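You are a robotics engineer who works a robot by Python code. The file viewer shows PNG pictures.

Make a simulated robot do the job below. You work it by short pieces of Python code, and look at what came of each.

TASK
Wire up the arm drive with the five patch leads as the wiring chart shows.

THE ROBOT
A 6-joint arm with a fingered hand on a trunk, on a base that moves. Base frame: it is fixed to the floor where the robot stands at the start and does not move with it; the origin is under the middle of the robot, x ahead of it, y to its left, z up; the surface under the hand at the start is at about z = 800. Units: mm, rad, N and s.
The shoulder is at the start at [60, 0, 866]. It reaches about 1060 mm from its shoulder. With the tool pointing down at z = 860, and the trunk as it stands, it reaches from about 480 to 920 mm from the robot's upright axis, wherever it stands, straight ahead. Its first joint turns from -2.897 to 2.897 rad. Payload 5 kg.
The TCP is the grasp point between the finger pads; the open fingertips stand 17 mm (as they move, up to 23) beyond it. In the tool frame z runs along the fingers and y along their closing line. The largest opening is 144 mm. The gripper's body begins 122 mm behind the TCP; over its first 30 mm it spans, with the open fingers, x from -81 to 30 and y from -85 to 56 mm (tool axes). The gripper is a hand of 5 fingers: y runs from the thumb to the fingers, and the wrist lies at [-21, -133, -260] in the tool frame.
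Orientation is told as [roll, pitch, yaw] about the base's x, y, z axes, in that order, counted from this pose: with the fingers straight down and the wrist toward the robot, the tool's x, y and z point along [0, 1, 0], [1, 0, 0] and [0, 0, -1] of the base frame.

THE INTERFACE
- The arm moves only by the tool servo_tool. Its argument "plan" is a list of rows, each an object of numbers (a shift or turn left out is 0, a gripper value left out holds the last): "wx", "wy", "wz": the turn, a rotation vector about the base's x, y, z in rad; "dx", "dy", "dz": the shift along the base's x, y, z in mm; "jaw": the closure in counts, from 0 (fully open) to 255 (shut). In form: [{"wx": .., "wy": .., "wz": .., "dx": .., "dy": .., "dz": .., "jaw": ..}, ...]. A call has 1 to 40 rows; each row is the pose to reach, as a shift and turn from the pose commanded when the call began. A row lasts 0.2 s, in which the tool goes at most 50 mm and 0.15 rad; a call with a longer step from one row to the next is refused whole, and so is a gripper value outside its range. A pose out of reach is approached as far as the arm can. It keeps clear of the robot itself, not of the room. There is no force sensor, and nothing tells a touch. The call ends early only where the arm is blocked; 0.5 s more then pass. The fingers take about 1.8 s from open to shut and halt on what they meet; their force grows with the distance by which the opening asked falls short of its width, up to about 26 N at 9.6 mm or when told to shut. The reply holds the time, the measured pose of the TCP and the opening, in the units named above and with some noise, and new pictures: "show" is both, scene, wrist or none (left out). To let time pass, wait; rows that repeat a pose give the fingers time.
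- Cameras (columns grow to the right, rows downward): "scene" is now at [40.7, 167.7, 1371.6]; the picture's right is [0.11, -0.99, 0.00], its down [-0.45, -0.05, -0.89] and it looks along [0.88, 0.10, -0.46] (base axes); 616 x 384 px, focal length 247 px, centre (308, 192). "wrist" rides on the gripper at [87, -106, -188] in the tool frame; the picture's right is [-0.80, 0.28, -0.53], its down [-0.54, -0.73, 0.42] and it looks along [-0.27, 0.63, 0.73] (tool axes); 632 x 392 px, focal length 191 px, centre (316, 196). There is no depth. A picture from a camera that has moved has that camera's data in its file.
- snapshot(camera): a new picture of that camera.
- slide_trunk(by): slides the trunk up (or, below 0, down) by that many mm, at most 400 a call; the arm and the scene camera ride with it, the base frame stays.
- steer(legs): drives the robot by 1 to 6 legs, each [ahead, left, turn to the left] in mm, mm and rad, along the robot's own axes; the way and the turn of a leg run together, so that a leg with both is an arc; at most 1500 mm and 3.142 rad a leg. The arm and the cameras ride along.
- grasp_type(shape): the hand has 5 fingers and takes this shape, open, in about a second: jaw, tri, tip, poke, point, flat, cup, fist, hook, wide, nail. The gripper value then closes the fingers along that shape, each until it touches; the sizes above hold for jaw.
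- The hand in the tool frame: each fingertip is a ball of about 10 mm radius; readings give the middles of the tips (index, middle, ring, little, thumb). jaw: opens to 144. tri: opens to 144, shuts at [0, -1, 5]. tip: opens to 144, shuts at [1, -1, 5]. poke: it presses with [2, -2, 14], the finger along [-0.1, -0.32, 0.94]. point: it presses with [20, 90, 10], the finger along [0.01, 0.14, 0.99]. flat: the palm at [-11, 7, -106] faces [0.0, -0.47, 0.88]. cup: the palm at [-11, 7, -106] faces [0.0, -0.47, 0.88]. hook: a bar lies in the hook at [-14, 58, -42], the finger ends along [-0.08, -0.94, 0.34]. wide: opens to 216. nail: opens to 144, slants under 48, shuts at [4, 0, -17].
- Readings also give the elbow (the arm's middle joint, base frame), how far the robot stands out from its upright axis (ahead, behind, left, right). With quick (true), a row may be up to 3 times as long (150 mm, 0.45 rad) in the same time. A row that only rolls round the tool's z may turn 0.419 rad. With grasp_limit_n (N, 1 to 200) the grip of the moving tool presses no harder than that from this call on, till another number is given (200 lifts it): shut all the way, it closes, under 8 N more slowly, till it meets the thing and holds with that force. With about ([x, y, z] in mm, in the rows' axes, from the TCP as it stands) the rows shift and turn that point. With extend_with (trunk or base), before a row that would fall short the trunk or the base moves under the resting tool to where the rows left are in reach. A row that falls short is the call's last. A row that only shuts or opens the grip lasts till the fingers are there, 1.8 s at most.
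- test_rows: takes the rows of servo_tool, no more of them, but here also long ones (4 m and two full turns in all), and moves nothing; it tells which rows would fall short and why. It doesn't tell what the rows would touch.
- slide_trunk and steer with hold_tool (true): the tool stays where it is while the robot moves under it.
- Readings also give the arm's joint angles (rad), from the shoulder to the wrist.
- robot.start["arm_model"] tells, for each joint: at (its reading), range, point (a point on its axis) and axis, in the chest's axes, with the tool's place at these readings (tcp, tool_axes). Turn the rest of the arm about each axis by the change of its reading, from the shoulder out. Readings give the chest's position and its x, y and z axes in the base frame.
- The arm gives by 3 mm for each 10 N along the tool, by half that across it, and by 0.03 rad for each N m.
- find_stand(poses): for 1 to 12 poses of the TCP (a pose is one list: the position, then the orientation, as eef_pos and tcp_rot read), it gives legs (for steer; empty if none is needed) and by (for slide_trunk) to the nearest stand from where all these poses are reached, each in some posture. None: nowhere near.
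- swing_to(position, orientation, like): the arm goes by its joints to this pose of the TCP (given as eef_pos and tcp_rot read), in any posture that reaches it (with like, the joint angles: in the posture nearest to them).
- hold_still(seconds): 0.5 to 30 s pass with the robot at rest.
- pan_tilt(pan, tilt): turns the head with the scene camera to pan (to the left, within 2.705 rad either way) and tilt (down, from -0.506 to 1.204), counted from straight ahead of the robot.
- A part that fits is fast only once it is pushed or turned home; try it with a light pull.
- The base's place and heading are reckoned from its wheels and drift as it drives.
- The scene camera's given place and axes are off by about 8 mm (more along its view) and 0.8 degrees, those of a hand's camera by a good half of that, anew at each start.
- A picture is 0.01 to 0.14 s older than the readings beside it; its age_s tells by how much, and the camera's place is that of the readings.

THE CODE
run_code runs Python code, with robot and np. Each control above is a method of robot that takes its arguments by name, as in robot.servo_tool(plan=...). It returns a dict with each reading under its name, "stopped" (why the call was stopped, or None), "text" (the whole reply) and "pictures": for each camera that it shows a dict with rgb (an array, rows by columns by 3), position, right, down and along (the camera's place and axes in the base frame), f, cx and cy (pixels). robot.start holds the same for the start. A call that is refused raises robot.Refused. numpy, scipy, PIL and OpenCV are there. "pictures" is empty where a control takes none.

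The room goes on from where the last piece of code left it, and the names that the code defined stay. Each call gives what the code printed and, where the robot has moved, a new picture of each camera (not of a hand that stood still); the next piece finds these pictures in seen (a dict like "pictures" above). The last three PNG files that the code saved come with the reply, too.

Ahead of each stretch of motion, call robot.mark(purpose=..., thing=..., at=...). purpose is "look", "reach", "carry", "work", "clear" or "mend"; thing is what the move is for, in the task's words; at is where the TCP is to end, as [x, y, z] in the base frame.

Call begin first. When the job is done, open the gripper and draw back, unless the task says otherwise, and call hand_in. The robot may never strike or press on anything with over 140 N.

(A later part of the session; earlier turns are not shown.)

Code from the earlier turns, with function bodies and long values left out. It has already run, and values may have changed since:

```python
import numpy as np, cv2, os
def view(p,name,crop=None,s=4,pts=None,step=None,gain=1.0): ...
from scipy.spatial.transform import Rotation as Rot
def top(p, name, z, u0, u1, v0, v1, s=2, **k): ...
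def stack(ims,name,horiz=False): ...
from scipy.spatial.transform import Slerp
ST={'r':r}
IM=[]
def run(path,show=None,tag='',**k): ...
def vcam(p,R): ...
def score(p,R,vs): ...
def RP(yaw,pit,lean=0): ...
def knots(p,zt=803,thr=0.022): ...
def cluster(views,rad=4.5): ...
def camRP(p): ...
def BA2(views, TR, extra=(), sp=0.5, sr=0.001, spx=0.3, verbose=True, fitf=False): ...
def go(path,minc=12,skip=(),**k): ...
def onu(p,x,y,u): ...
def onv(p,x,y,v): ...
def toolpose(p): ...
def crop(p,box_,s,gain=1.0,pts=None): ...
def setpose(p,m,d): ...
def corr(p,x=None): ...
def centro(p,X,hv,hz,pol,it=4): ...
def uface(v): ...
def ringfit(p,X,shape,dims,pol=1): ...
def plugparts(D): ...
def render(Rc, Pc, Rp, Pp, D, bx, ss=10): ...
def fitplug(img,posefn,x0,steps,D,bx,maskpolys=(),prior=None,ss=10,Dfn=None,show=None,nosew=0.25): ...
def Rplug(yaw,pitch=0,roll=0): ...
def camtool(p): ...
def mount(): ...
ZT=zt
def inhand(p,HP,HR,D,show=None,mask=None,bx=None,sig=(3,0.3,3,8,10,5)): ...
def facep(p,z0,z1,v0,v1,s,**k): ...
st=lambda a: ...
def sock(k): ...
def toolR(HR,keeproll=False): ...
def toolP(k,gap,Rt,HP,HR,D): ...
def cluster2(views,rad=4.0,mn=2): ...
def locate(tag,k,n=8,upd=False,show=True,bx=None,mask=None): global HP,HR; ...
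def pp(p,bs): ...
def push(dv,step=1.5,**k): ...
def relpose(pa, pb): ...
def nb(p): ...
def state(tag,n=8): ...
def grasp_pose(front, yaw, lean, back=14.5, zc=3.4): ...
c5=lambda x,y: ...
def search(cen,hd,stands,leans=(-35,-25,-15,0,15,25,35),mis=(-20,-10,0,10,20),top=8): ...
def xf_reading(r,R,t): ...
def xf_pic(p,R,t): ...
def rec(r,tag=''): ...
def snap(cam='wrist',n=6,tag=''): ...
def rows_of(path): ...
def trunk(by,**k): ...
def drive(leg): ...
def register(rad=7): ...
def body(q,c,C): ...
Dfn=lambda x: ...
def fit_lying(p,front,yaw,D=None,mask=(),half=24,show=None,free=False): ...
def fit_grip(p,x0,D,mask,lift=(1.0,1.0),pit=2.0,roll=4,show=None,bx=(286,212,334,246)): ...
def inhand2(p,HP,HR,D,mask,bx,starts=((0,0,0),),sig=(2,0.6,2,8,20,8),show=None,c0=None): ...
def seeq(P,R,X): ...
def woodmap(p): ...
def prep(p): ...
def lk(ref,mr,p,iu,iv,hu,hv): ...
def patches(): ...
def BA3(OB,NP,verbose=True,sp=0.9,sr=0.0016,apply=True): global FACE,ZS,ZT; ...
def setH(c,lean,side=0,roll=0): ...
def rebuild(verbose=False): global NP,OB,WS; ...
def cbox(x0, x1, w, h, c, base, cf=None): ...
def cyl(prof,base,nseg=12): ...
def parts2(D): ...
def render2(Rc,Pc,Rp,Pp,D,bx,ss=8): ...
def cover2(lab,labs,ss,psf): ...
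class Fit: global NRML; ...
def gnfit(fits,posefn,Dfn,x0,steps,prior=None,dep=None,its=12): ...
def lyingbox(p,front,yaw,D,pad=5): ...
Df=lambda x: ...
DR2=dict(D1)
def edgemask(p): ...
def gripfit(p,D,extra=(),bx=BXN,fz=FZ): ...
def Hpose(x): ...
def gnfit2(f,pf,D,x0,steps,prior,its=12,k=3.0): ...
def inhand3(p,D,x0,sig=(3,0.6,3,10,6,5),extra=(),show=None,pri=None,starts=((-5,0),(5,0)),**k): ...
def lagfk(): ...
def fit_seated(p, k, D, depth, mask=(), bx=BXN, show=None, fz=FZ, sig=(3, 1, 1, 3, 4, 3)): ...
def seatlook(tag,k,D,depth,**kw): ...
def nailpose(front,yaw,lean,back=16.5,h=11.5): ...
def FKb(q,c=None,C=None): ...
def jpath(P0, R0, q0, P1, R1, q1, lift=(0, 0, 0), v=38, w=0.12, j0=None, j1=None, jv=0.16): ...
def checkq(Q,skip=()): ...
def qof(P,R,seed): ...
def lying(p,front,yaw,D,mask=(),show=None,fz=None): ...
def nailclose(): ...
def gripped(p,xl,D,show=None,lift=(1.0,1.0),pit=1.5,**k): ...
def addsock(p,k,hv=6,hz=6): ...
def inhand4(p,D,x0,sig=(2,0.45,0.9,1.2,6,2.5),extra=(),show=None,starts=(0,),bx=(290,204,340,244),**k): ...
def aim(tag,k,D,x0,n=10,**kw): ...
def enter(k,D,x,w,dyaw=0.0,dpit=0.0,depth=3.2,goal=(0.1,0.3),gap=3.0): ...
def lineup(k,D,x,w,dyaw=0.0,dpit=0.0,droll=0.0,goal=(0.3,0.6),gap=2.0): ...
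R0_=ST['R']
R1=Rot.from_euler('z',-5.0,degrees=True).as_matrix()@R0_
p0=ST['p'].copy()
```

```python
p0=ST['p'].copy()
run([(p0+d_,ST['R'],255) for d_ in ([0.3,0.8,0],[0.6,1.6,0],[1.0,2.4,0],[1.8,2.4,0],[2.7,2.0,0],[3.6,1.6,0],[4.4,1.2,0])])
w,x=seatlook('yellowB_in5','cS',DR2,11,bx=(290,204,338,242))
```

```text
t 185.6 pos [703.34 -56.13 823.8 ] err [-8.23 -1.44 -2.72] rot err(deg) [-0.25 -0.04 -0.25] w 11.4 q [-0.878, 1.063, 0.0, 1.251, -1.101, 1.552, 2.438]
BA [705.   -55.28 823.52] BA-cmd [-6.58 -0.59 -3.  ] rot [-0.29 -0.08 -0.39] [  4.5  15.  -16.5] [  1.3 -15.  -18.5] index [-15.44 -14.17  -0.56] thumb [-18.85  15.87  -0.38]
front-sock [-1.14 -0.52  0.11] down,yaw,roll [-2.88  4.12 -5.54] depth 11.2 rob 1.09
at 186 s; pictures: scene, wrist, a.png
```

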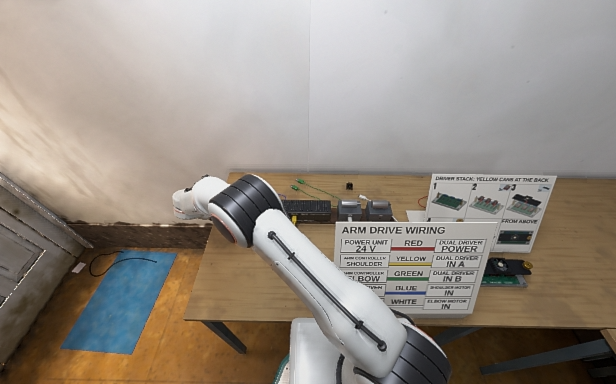

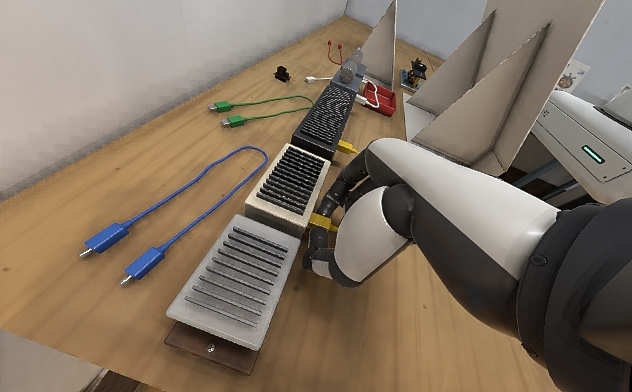

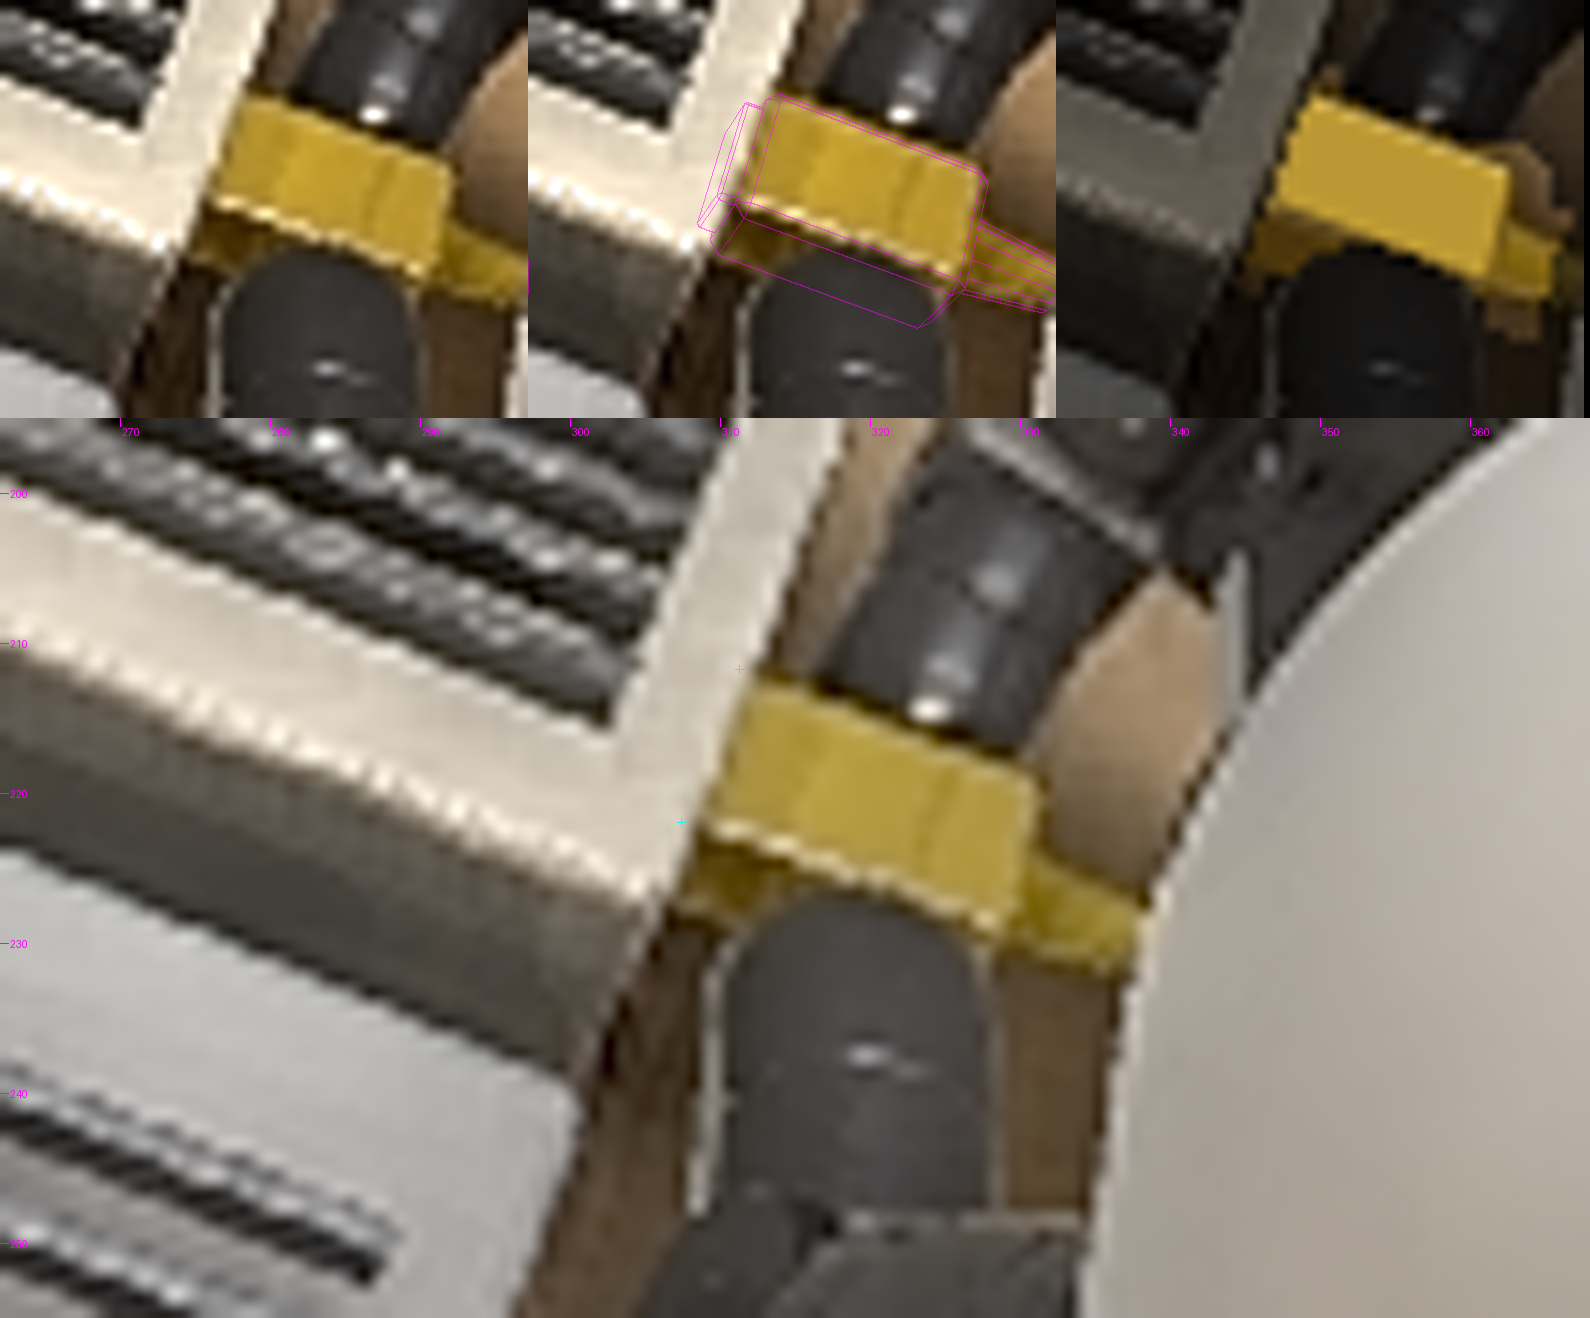

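```python
push([2.2,0,0.8],step=0.8)
w,x=seatlook('yellowB_in6','cS',DR2,12,bx=(290,204,338,242))
```

```text
t 186.3 pos [705.39 -55.91 823.5 ] err [-8.38 -1.22 -3.82] rot err(deg) [-0.36 -0.04 -0.37] w 11.5 q [-0.876, 1.065, 0.0, 1.248, -1.103, 1.555, 2.438]
BA [705.51 -55.08 823.58] BA-cmd [-8.27 -0.39 -3.75] rot [-0.37 -0.13 -0.41] [  4.5  15.  -16.5] [  1.3 -15.  -18.5] index [-14.96 -13.93  -0.47] thumb [-18.36  16.11  -0.34]
front-sock [-0.07 -0.43  0.05] down,yaw,roll [-0.76  2.16 -6.83] depth 12.3 rob 1.10
at 186 s; pictures: scene, wrist, a.png
```

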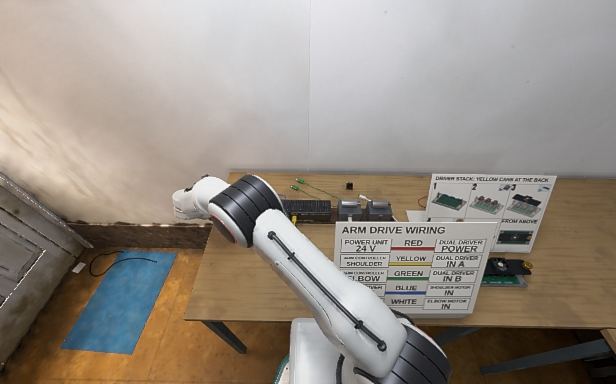

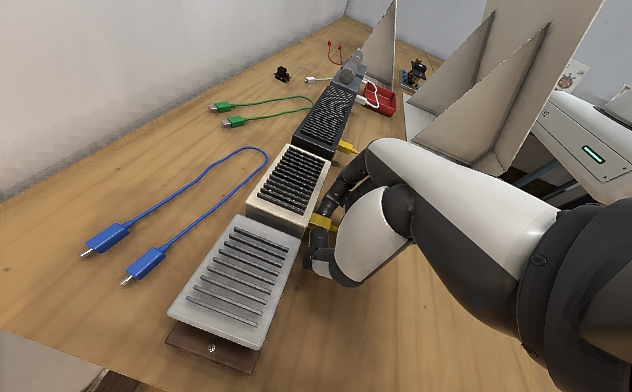

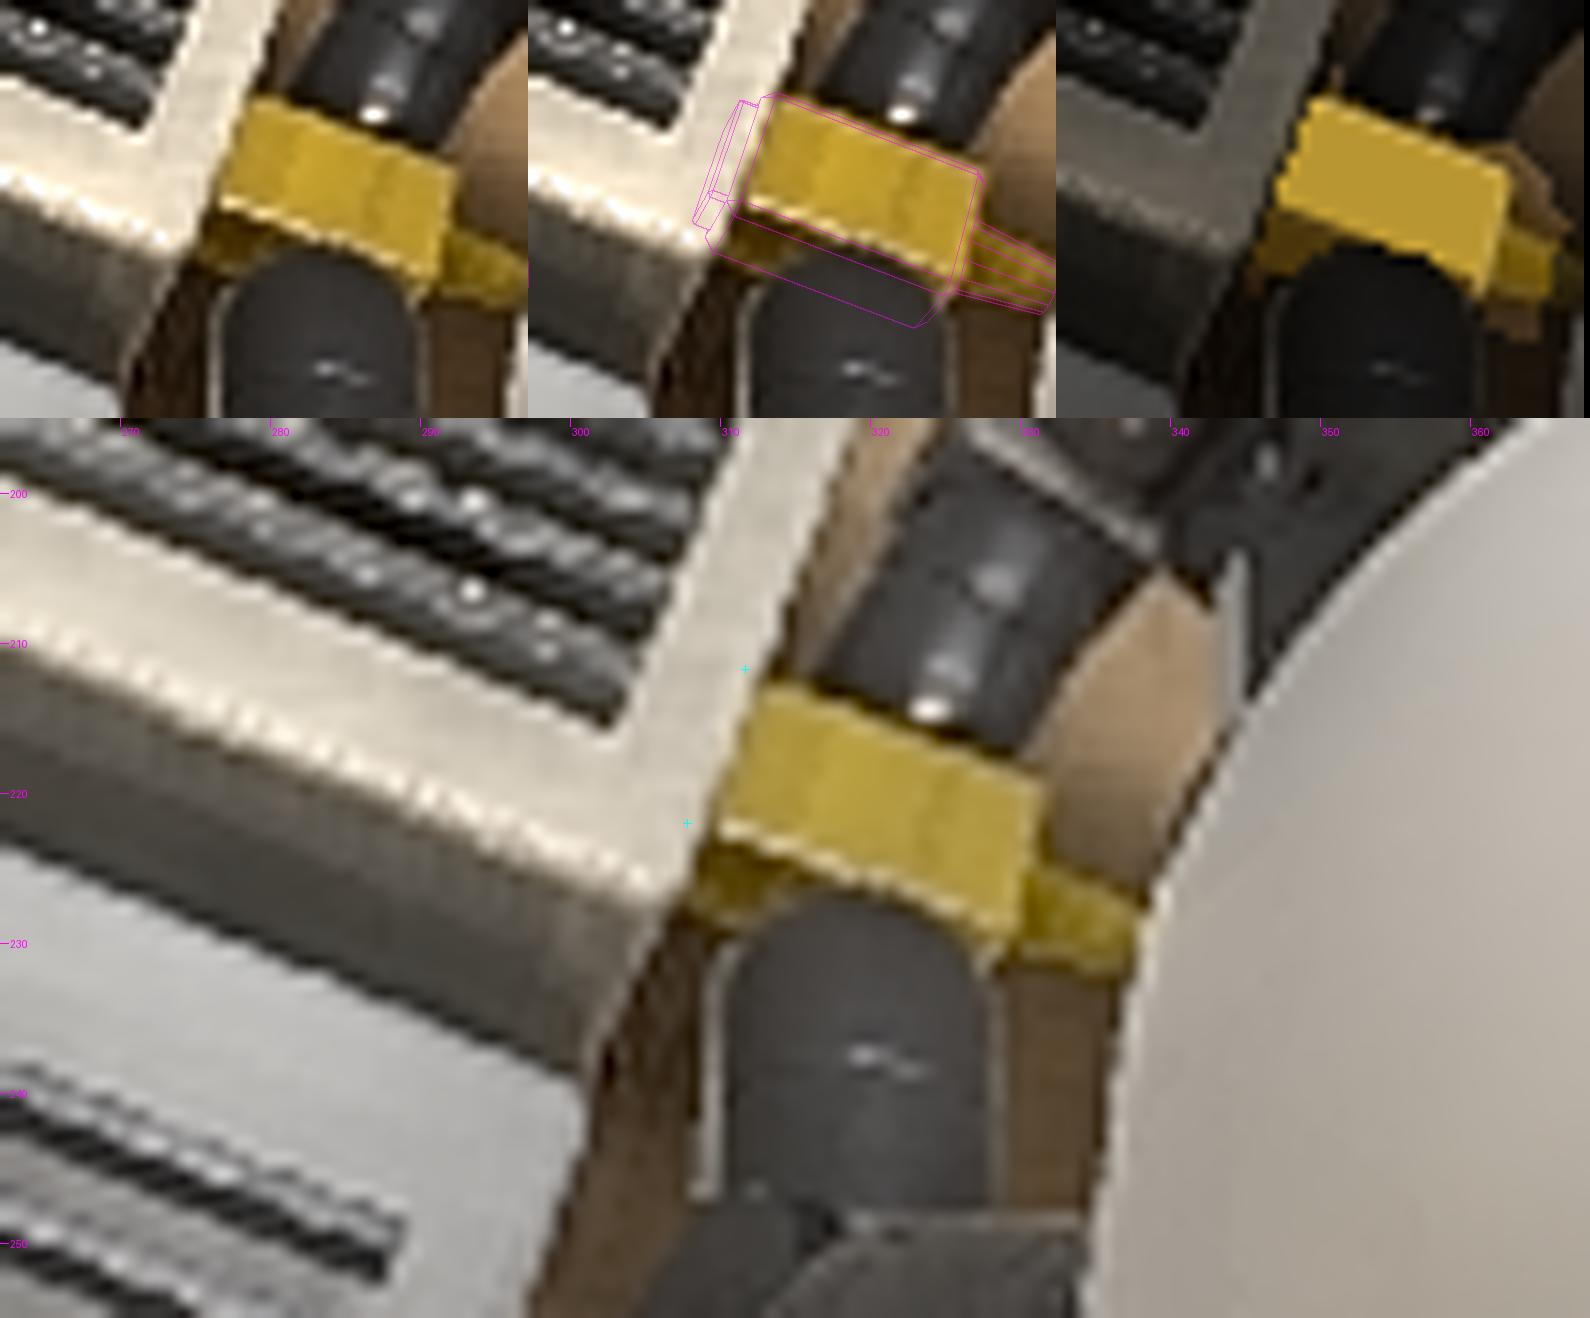

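```python
def pull(dx,dv,dz):
    p0=ST['p'].copy();return run([(p0+[dx*a,dv*min(1,a*1.4),dz*min(1,a*1.4)],ST['R'],255) for a in (0.28,0.56,0.8,1.0)])
pull(-12.2,-1.6,-1.9)
w,x=seatlook('yellowB_pull','cS',DR2,12,bx=(290,204,338,242))
s=snap('scene',6,'y3');top(s,'b.png',ZT+3,400,1000,100,-660,s=2,gain=1.1,step=50)
```

```text
t 187.4 pos [703.27 -55.63 824.9 ] err [ 1.69  0.66 -0.52] rot err(deg) [-0.19 -0.22 -0.08] w 11.3 q [-0.881, 1.052, 0.0, 1.271, -1.103, 1.541, 2.452]
BA [704.02 -55.42 823.71] BA-cmd [ 2.44  0.87 -1.71] rot [-0.25 -0.27 -0.11] [  4.5  15.  -16.5] [  3.  -15.7 -18.9] index [-16.41 -14.3   -0.38] thumb [-18.47  16.45   0.69]
front-sock [-0.06 -0.44 -0.09] down,yaw,roll [-0.09  2.7  -5.16] depth 12.3 rob 1.12
at 187 s; pictures: scene, wrist, a.png, b.png
```

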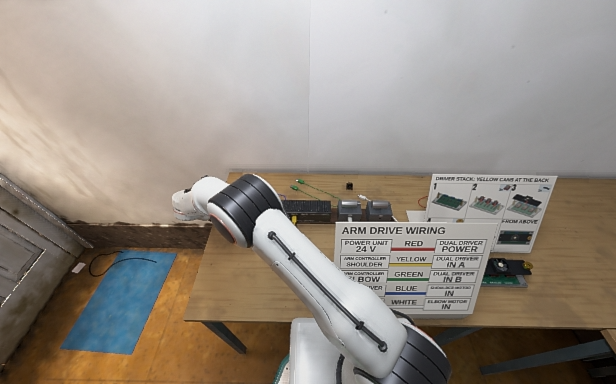

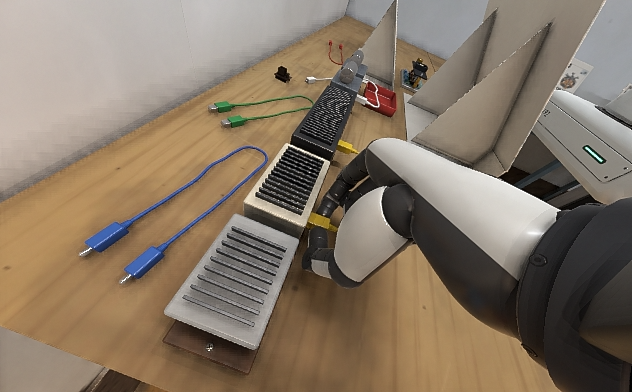

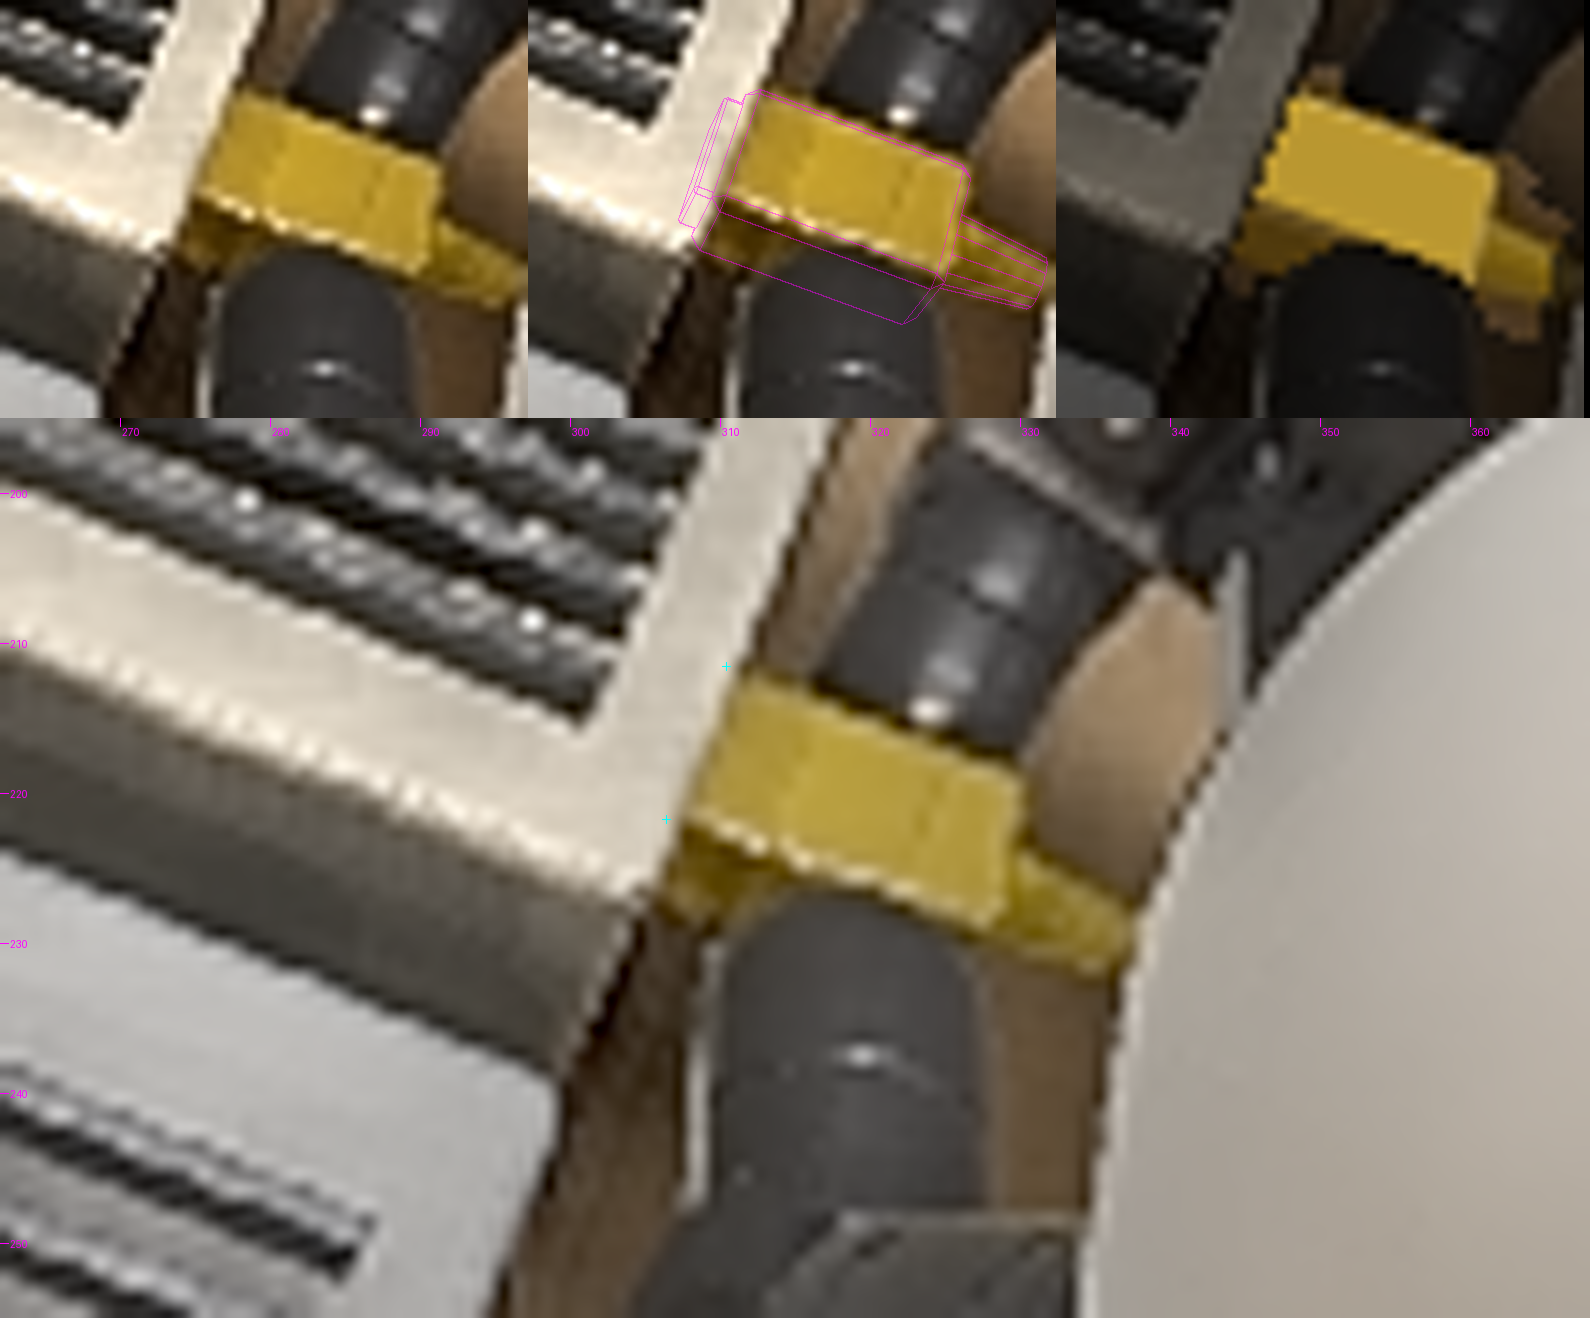

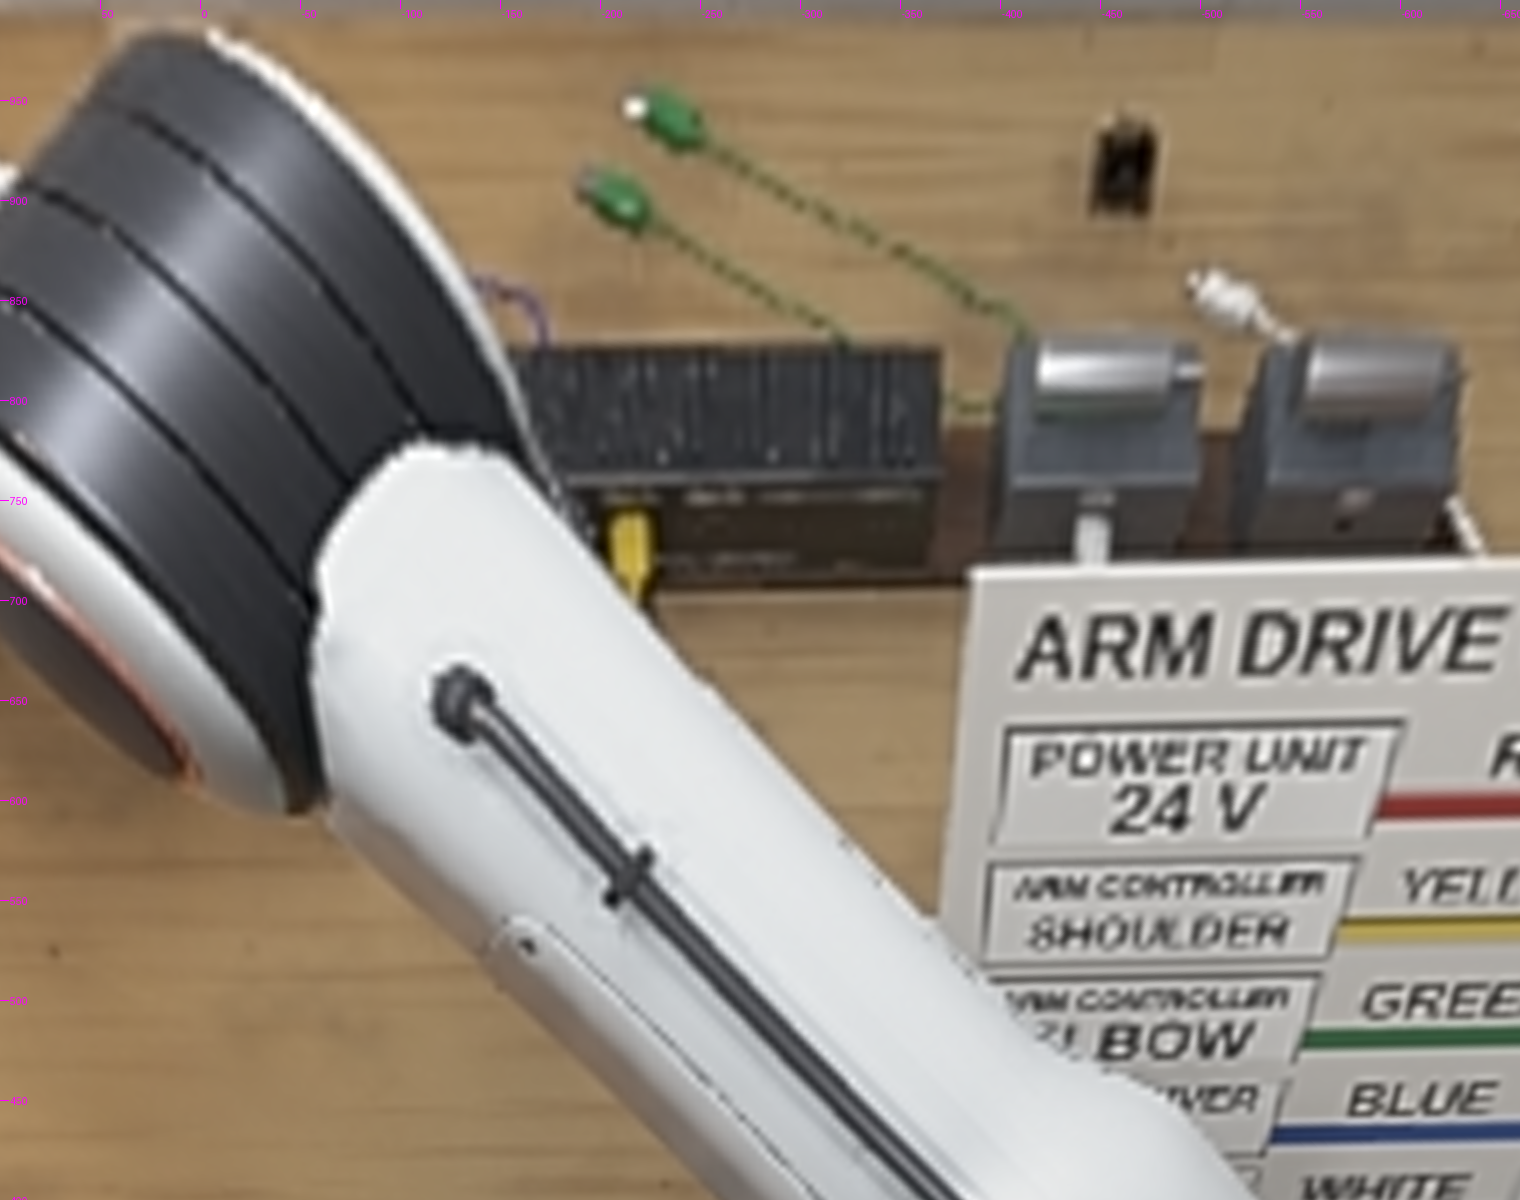

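```python
import inspect, time
names=['RB','RP','build','check','test','go','run','push','pull','trunk','drive','jpath','checkq','qof','solve','clear','about','snap','rebuild','addsock','sock','camtool','corr','proj','onz','tri','view','crop','stack','top','facep','pp','seeq','gnfit','gnfit2','lyingbox','lying','nailpose','nailclose','gripped','Hpose','toolR','toolP','inhand4','aim','lineup','enter','seatlook','fit_seated','grasp_pose','rec','register']
s=snap('scene',6);w=snap('wrist',4,'pre_release')
view(s,'a.png',s=2);view(w,'b.png',s=2)
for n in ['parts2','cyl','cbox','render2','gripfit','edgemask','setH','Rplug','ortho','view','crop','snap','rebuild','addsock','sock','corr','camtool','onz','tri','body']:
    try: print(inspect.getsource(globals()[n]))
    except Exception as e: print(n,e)
```

```text
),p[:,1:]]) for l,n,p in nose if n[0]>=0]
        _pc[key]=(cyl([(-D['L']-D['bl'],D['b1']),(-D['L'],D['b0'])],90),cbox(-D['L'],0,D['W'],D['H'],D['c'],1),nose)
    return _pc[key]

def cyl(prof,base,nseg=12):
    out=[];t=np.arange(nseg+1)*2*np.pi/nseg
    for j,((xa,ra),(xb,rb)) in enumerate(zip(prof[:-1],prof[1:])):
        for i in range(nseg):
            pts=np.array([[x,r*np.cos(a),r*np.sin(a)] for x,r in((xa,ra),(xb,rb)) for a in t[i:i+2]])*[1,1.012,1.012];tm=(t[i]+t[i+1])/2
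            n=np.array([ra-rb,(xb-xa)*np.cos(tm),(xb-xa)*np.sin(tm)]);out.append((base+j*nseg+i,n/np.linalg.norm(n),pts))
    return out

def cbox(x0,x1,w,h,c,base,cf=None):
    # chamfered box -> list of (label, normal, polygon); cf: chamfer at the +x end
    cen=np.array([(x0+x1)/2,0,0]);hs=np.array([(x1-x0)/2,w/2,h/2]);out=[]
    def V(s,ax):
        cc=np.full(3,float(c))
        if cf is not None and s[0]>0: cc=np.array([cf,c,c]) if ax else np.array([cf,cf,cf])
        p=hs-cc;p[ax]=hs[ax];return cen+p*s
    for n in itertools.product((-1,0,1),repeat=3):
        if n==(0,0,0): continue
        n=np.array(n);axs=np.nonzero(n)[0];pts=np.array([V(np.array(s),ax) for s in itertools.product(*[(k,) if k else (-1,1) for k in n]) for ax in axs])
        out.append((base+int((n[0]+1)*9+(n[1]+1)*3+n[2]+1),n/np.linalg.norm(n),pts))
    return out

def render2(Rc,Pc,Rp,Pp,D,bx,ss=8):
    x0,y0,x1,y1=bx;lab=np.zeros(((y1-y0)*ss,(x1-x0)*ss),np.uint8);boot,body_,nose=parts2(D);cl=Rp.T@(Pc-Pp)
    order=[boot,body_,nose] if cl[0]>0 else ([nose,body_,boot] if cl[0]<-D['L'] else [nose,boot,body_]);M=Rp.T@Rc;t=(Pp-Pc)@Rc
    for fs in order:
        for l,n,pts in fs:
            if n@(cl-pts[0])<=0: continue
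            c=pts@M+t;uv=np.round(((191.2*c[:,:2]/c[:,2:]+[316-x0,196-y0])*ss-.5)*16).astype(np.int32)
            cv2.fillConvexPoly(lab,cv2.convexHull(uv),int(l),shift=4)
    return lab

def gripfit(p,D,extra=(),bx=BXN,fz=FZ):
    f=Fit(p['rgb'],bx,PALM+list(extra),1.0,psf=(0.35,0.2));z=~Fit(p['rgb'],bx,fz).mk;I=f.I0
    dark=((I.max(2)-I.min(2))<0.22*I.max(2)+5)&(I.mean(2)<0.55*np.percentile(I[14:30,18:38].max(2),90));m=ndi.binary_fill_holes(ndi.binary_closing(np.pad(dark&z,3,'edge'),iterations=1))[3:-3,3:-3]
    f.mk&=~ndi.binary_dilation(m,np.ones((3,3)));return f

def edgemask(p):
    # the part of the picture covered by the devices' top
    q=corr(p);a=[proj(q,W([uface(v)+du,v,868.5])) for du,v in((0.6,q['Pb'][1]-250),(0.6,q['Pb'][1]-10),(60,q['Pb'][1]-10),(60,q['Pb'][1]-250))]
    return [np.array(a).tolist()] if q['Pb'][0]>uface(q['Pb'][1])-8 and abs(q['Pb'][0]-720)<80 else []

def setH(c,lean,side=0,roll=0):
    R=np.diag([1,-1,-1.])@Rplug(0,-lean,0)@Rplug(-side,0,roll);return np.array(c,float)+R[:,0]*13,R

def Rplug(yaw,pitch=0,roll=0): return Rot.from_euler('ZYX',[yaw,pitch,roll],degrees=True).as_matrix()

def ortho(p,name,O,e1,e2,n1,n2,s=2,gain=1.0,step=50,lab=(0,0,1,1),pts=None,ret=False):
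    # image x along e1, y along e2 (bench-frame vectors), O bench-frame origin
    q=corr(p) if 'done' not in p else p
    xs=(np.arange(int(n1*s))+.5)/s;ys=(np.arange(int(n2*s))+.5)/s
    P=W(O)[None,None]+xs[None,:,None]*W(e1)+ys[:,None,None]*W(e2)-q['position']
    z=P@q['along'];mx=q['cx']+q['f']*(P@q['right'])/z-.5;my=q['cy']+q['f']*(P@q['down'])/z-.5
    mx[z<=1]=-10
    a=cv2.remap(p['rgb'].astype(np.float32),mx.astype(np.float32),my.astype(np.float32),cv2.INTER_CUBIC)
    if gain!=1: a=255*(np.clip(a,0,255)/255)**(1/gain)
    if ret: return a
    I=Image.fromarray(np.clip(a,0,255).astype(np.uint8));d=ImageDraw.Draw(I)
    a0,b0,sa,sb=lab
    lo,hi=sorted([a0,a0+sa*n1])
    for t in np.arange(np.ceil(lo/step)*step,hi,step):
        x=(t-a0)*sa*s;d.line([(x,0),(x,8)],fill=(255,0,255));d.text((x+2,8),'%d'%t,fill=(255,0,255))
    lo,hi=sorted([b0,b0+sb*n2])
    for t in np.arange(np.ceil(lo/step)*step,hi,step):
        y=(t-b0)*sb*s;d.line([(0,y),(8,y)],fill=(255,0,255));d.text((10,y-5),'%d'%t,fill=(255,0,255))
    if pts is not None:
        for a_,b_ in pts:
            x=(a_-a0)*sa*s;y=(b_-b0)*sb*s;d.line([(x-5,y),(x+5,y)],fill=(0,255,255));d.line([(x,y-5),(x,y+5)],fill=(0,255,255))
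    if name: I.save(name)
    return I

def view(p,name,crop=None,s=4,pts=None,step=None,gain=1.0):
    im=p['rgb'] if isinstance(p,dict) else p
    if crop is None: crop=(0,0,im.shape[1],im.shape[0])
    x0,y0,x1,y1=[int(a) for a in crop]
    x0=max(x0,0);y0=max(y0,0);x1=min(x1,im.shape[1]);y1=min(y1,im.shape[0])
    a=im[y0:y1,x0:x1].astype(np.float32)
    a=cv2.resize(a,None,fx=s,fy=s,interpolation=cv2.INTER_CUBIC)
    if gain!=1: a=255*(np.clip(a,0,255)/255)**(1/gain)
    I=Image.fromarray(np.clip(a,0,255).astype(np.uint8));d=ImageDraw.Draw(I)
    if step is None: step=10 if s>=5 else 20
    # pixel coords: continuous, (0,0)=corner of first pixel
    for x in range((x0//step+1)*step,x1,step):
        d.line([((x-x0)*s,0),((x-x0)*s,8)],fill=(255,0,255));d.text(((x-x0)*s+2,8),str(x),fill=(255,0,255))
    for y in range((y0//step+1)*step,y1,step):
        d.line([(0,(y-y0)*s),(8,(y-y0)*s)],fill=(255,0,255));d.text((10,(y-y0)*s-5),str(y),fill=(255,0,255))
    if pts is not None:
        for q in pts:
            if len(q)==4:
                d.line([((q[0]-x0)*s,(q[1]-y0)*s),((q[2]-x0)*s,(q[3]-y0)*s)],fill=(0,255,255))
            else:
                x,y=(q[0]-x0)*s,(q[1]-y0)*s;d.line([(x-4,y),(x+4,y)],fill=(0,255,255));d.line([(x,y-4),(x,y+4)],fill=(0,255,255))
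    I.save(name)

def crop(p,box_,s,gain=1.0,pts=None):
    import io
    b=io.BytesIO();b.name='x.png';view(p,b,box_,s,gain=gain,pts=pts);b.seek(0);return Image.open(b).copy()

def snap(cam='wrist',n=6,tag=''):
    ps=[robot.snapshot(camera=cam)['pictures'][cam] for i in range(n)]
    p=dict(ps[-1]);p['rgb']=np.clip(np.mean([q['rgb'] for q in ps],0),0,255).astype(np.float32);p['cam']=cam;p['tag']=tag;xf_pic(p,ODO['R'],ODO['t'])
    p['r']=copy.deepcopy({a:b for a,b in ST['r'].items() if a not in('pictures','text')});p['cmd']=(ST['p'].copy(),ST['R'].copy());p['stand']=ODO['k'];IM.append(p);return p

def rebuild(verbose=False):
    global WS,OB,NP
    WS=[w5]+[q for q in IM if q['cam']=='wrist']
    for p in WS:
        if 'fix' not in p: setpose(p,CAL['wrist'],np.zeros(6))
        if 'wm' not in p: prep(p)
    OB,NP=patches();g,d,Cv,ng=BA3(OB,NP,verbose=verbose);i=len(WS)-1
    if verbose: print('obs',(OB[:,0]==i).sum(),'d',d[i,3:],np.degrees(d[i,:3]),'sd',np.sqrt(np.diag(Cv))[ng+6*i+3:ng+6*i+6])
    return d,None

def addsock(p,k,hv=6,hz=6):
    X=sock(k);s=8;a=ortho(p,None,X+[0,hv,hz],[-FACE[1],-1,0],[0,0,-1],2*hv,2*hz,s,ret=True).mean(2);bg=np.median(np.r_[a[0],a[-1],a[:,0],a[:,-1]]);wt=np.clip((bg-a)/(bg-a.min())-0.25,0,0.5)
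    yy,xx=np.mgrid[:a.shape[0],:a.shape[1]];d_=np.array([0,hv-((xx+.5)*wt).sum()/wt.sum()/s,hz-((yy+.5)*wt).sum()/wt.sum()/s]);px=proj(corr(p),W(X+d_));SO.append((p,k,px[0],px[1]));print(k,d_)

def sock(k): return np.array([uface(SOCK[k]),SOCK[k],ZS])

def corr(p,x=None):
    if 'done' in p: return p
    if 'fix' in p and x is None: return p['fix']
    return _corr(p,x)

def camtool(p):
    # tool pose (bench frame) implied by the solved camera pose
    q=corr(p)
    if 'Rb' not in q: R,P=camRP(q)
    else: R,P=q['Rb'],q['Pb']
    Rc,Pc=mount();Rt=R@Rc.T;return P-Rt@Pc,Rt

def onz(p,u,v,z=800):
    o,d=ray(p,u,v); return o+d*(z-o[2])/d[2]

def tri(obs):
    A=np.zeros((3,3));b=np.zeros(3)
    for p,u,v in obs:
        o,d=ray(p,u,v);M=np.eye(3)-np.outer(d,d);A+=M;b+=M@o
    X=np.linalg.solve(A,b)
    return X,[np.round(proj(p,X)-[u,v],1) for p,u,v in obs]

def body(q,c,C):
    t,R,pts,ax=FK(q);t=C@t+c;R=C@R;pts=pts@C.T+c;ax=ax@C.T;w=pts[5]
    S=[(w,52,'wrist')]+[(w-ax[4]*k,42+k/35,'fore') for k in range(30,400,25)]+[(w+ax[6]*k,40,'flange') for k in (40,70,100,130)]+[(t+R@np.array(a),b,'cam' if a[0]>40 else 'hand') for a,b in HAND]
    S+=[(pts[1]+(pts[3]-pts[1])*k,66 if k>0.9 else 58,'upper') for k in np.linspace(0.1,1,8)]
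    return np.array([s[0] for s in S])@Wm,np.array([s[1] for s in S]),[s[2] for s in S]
at 187 s; pictures: a.png, b.png
```

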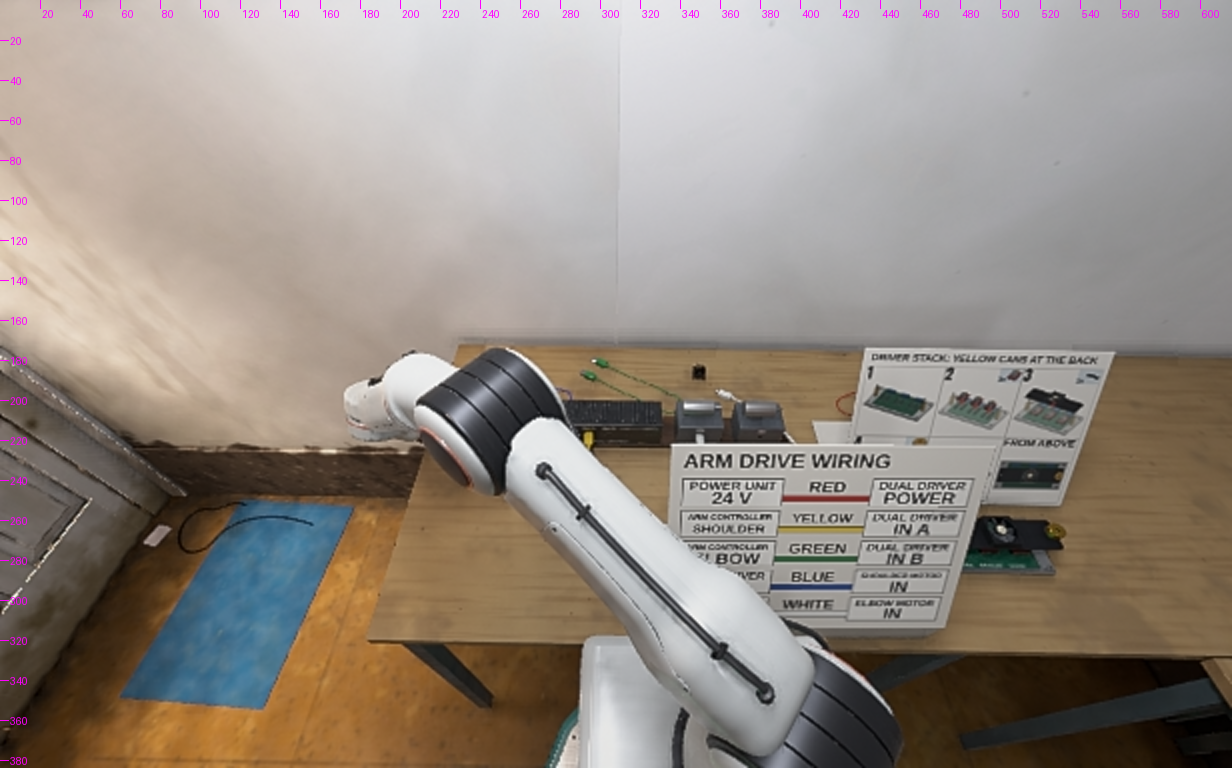

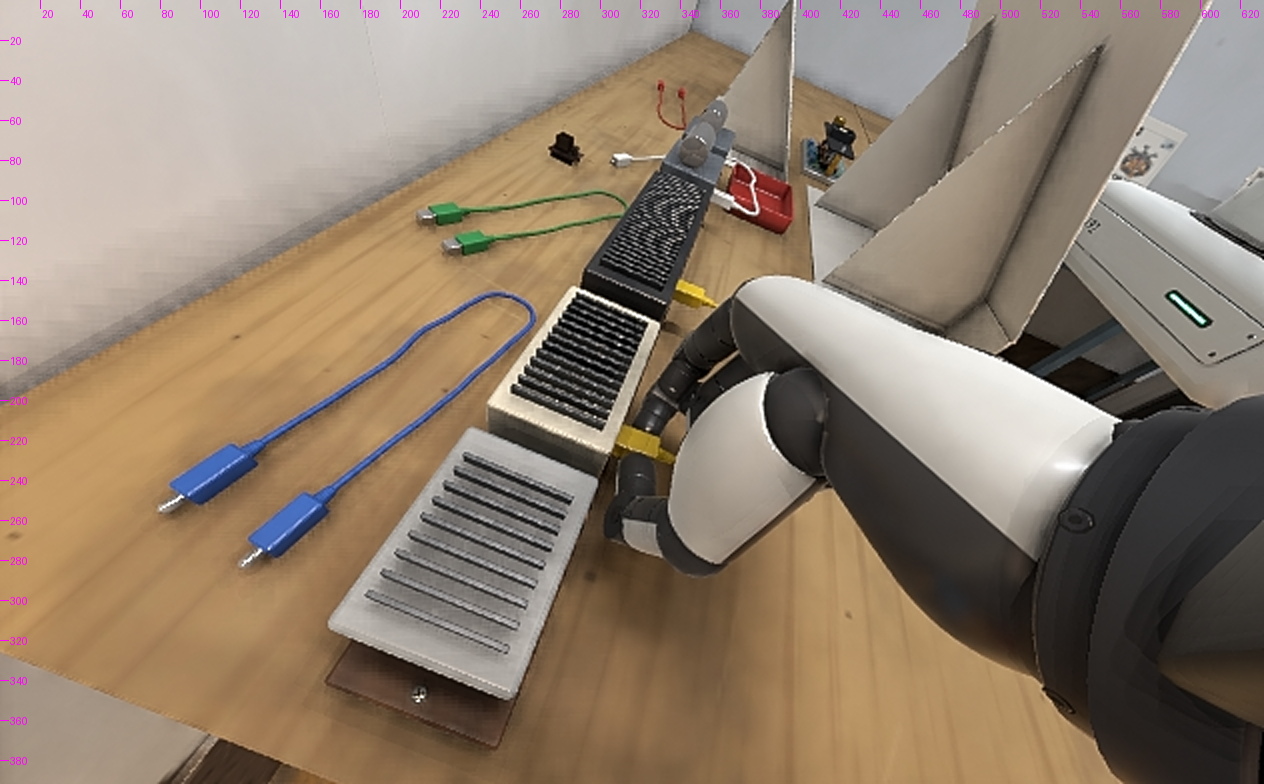

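```python
Rc,Pc=mount()
def tproj(X):
    c=(np.array(X,float)-Pc)@Rc;return 191.2*c[:2]/c[2]+[316,196]
ft=np.array(ST['r']['fingertips']);print(ft,ST['r']['width'])
pts=[]
for k in (0,4):
    sg=1 if k==0 else -1
    for ang in (0,20,40,60):
        e=ft[k]+35*np.array([0,sg*np.sin(np.radians(ang)),-np.cos(np.radians(ang))])
        pts.append(np.r_[tproj(ft[k]),tproj(e)])
stack([crop(w,(280,150,400,300),7,1.8),crop(w,(280,150,400,300),7,1.8,pts=pts)],'a.png',horiz=True)
print([ (p['tag'],p['cam']) for p in IM if p['cam']=='scene'][-20:])
```

```text
[[  4.5  15.  -16.5]
 [-11.6  -3.9 -84.1]
 [-35.8  -5.8 -92.8]
 [-52.   -7.6 -99.7]
 [  3.  -15.7 -18.9]] 11.3
[('', 'scene'), ('', 'scene'), ('', 'scene'), ('', 'scene'), ('', 'scene'), ('', 'scene'), ('', 'scene'), ('', 'scene'), ('', 'scene'), ('', 'scene'), ('', 'scene'), ('chk', 'scene'), ('y12', 'scene'), ('y13', 'scene'), ('y14', 'scene'), ('y14', 'scene'), ('y15', 'scene'), ('y2', 'scene'), ('y3', 'scene'), ('', 'scene')]
at 187 s; pictures: a.png
```

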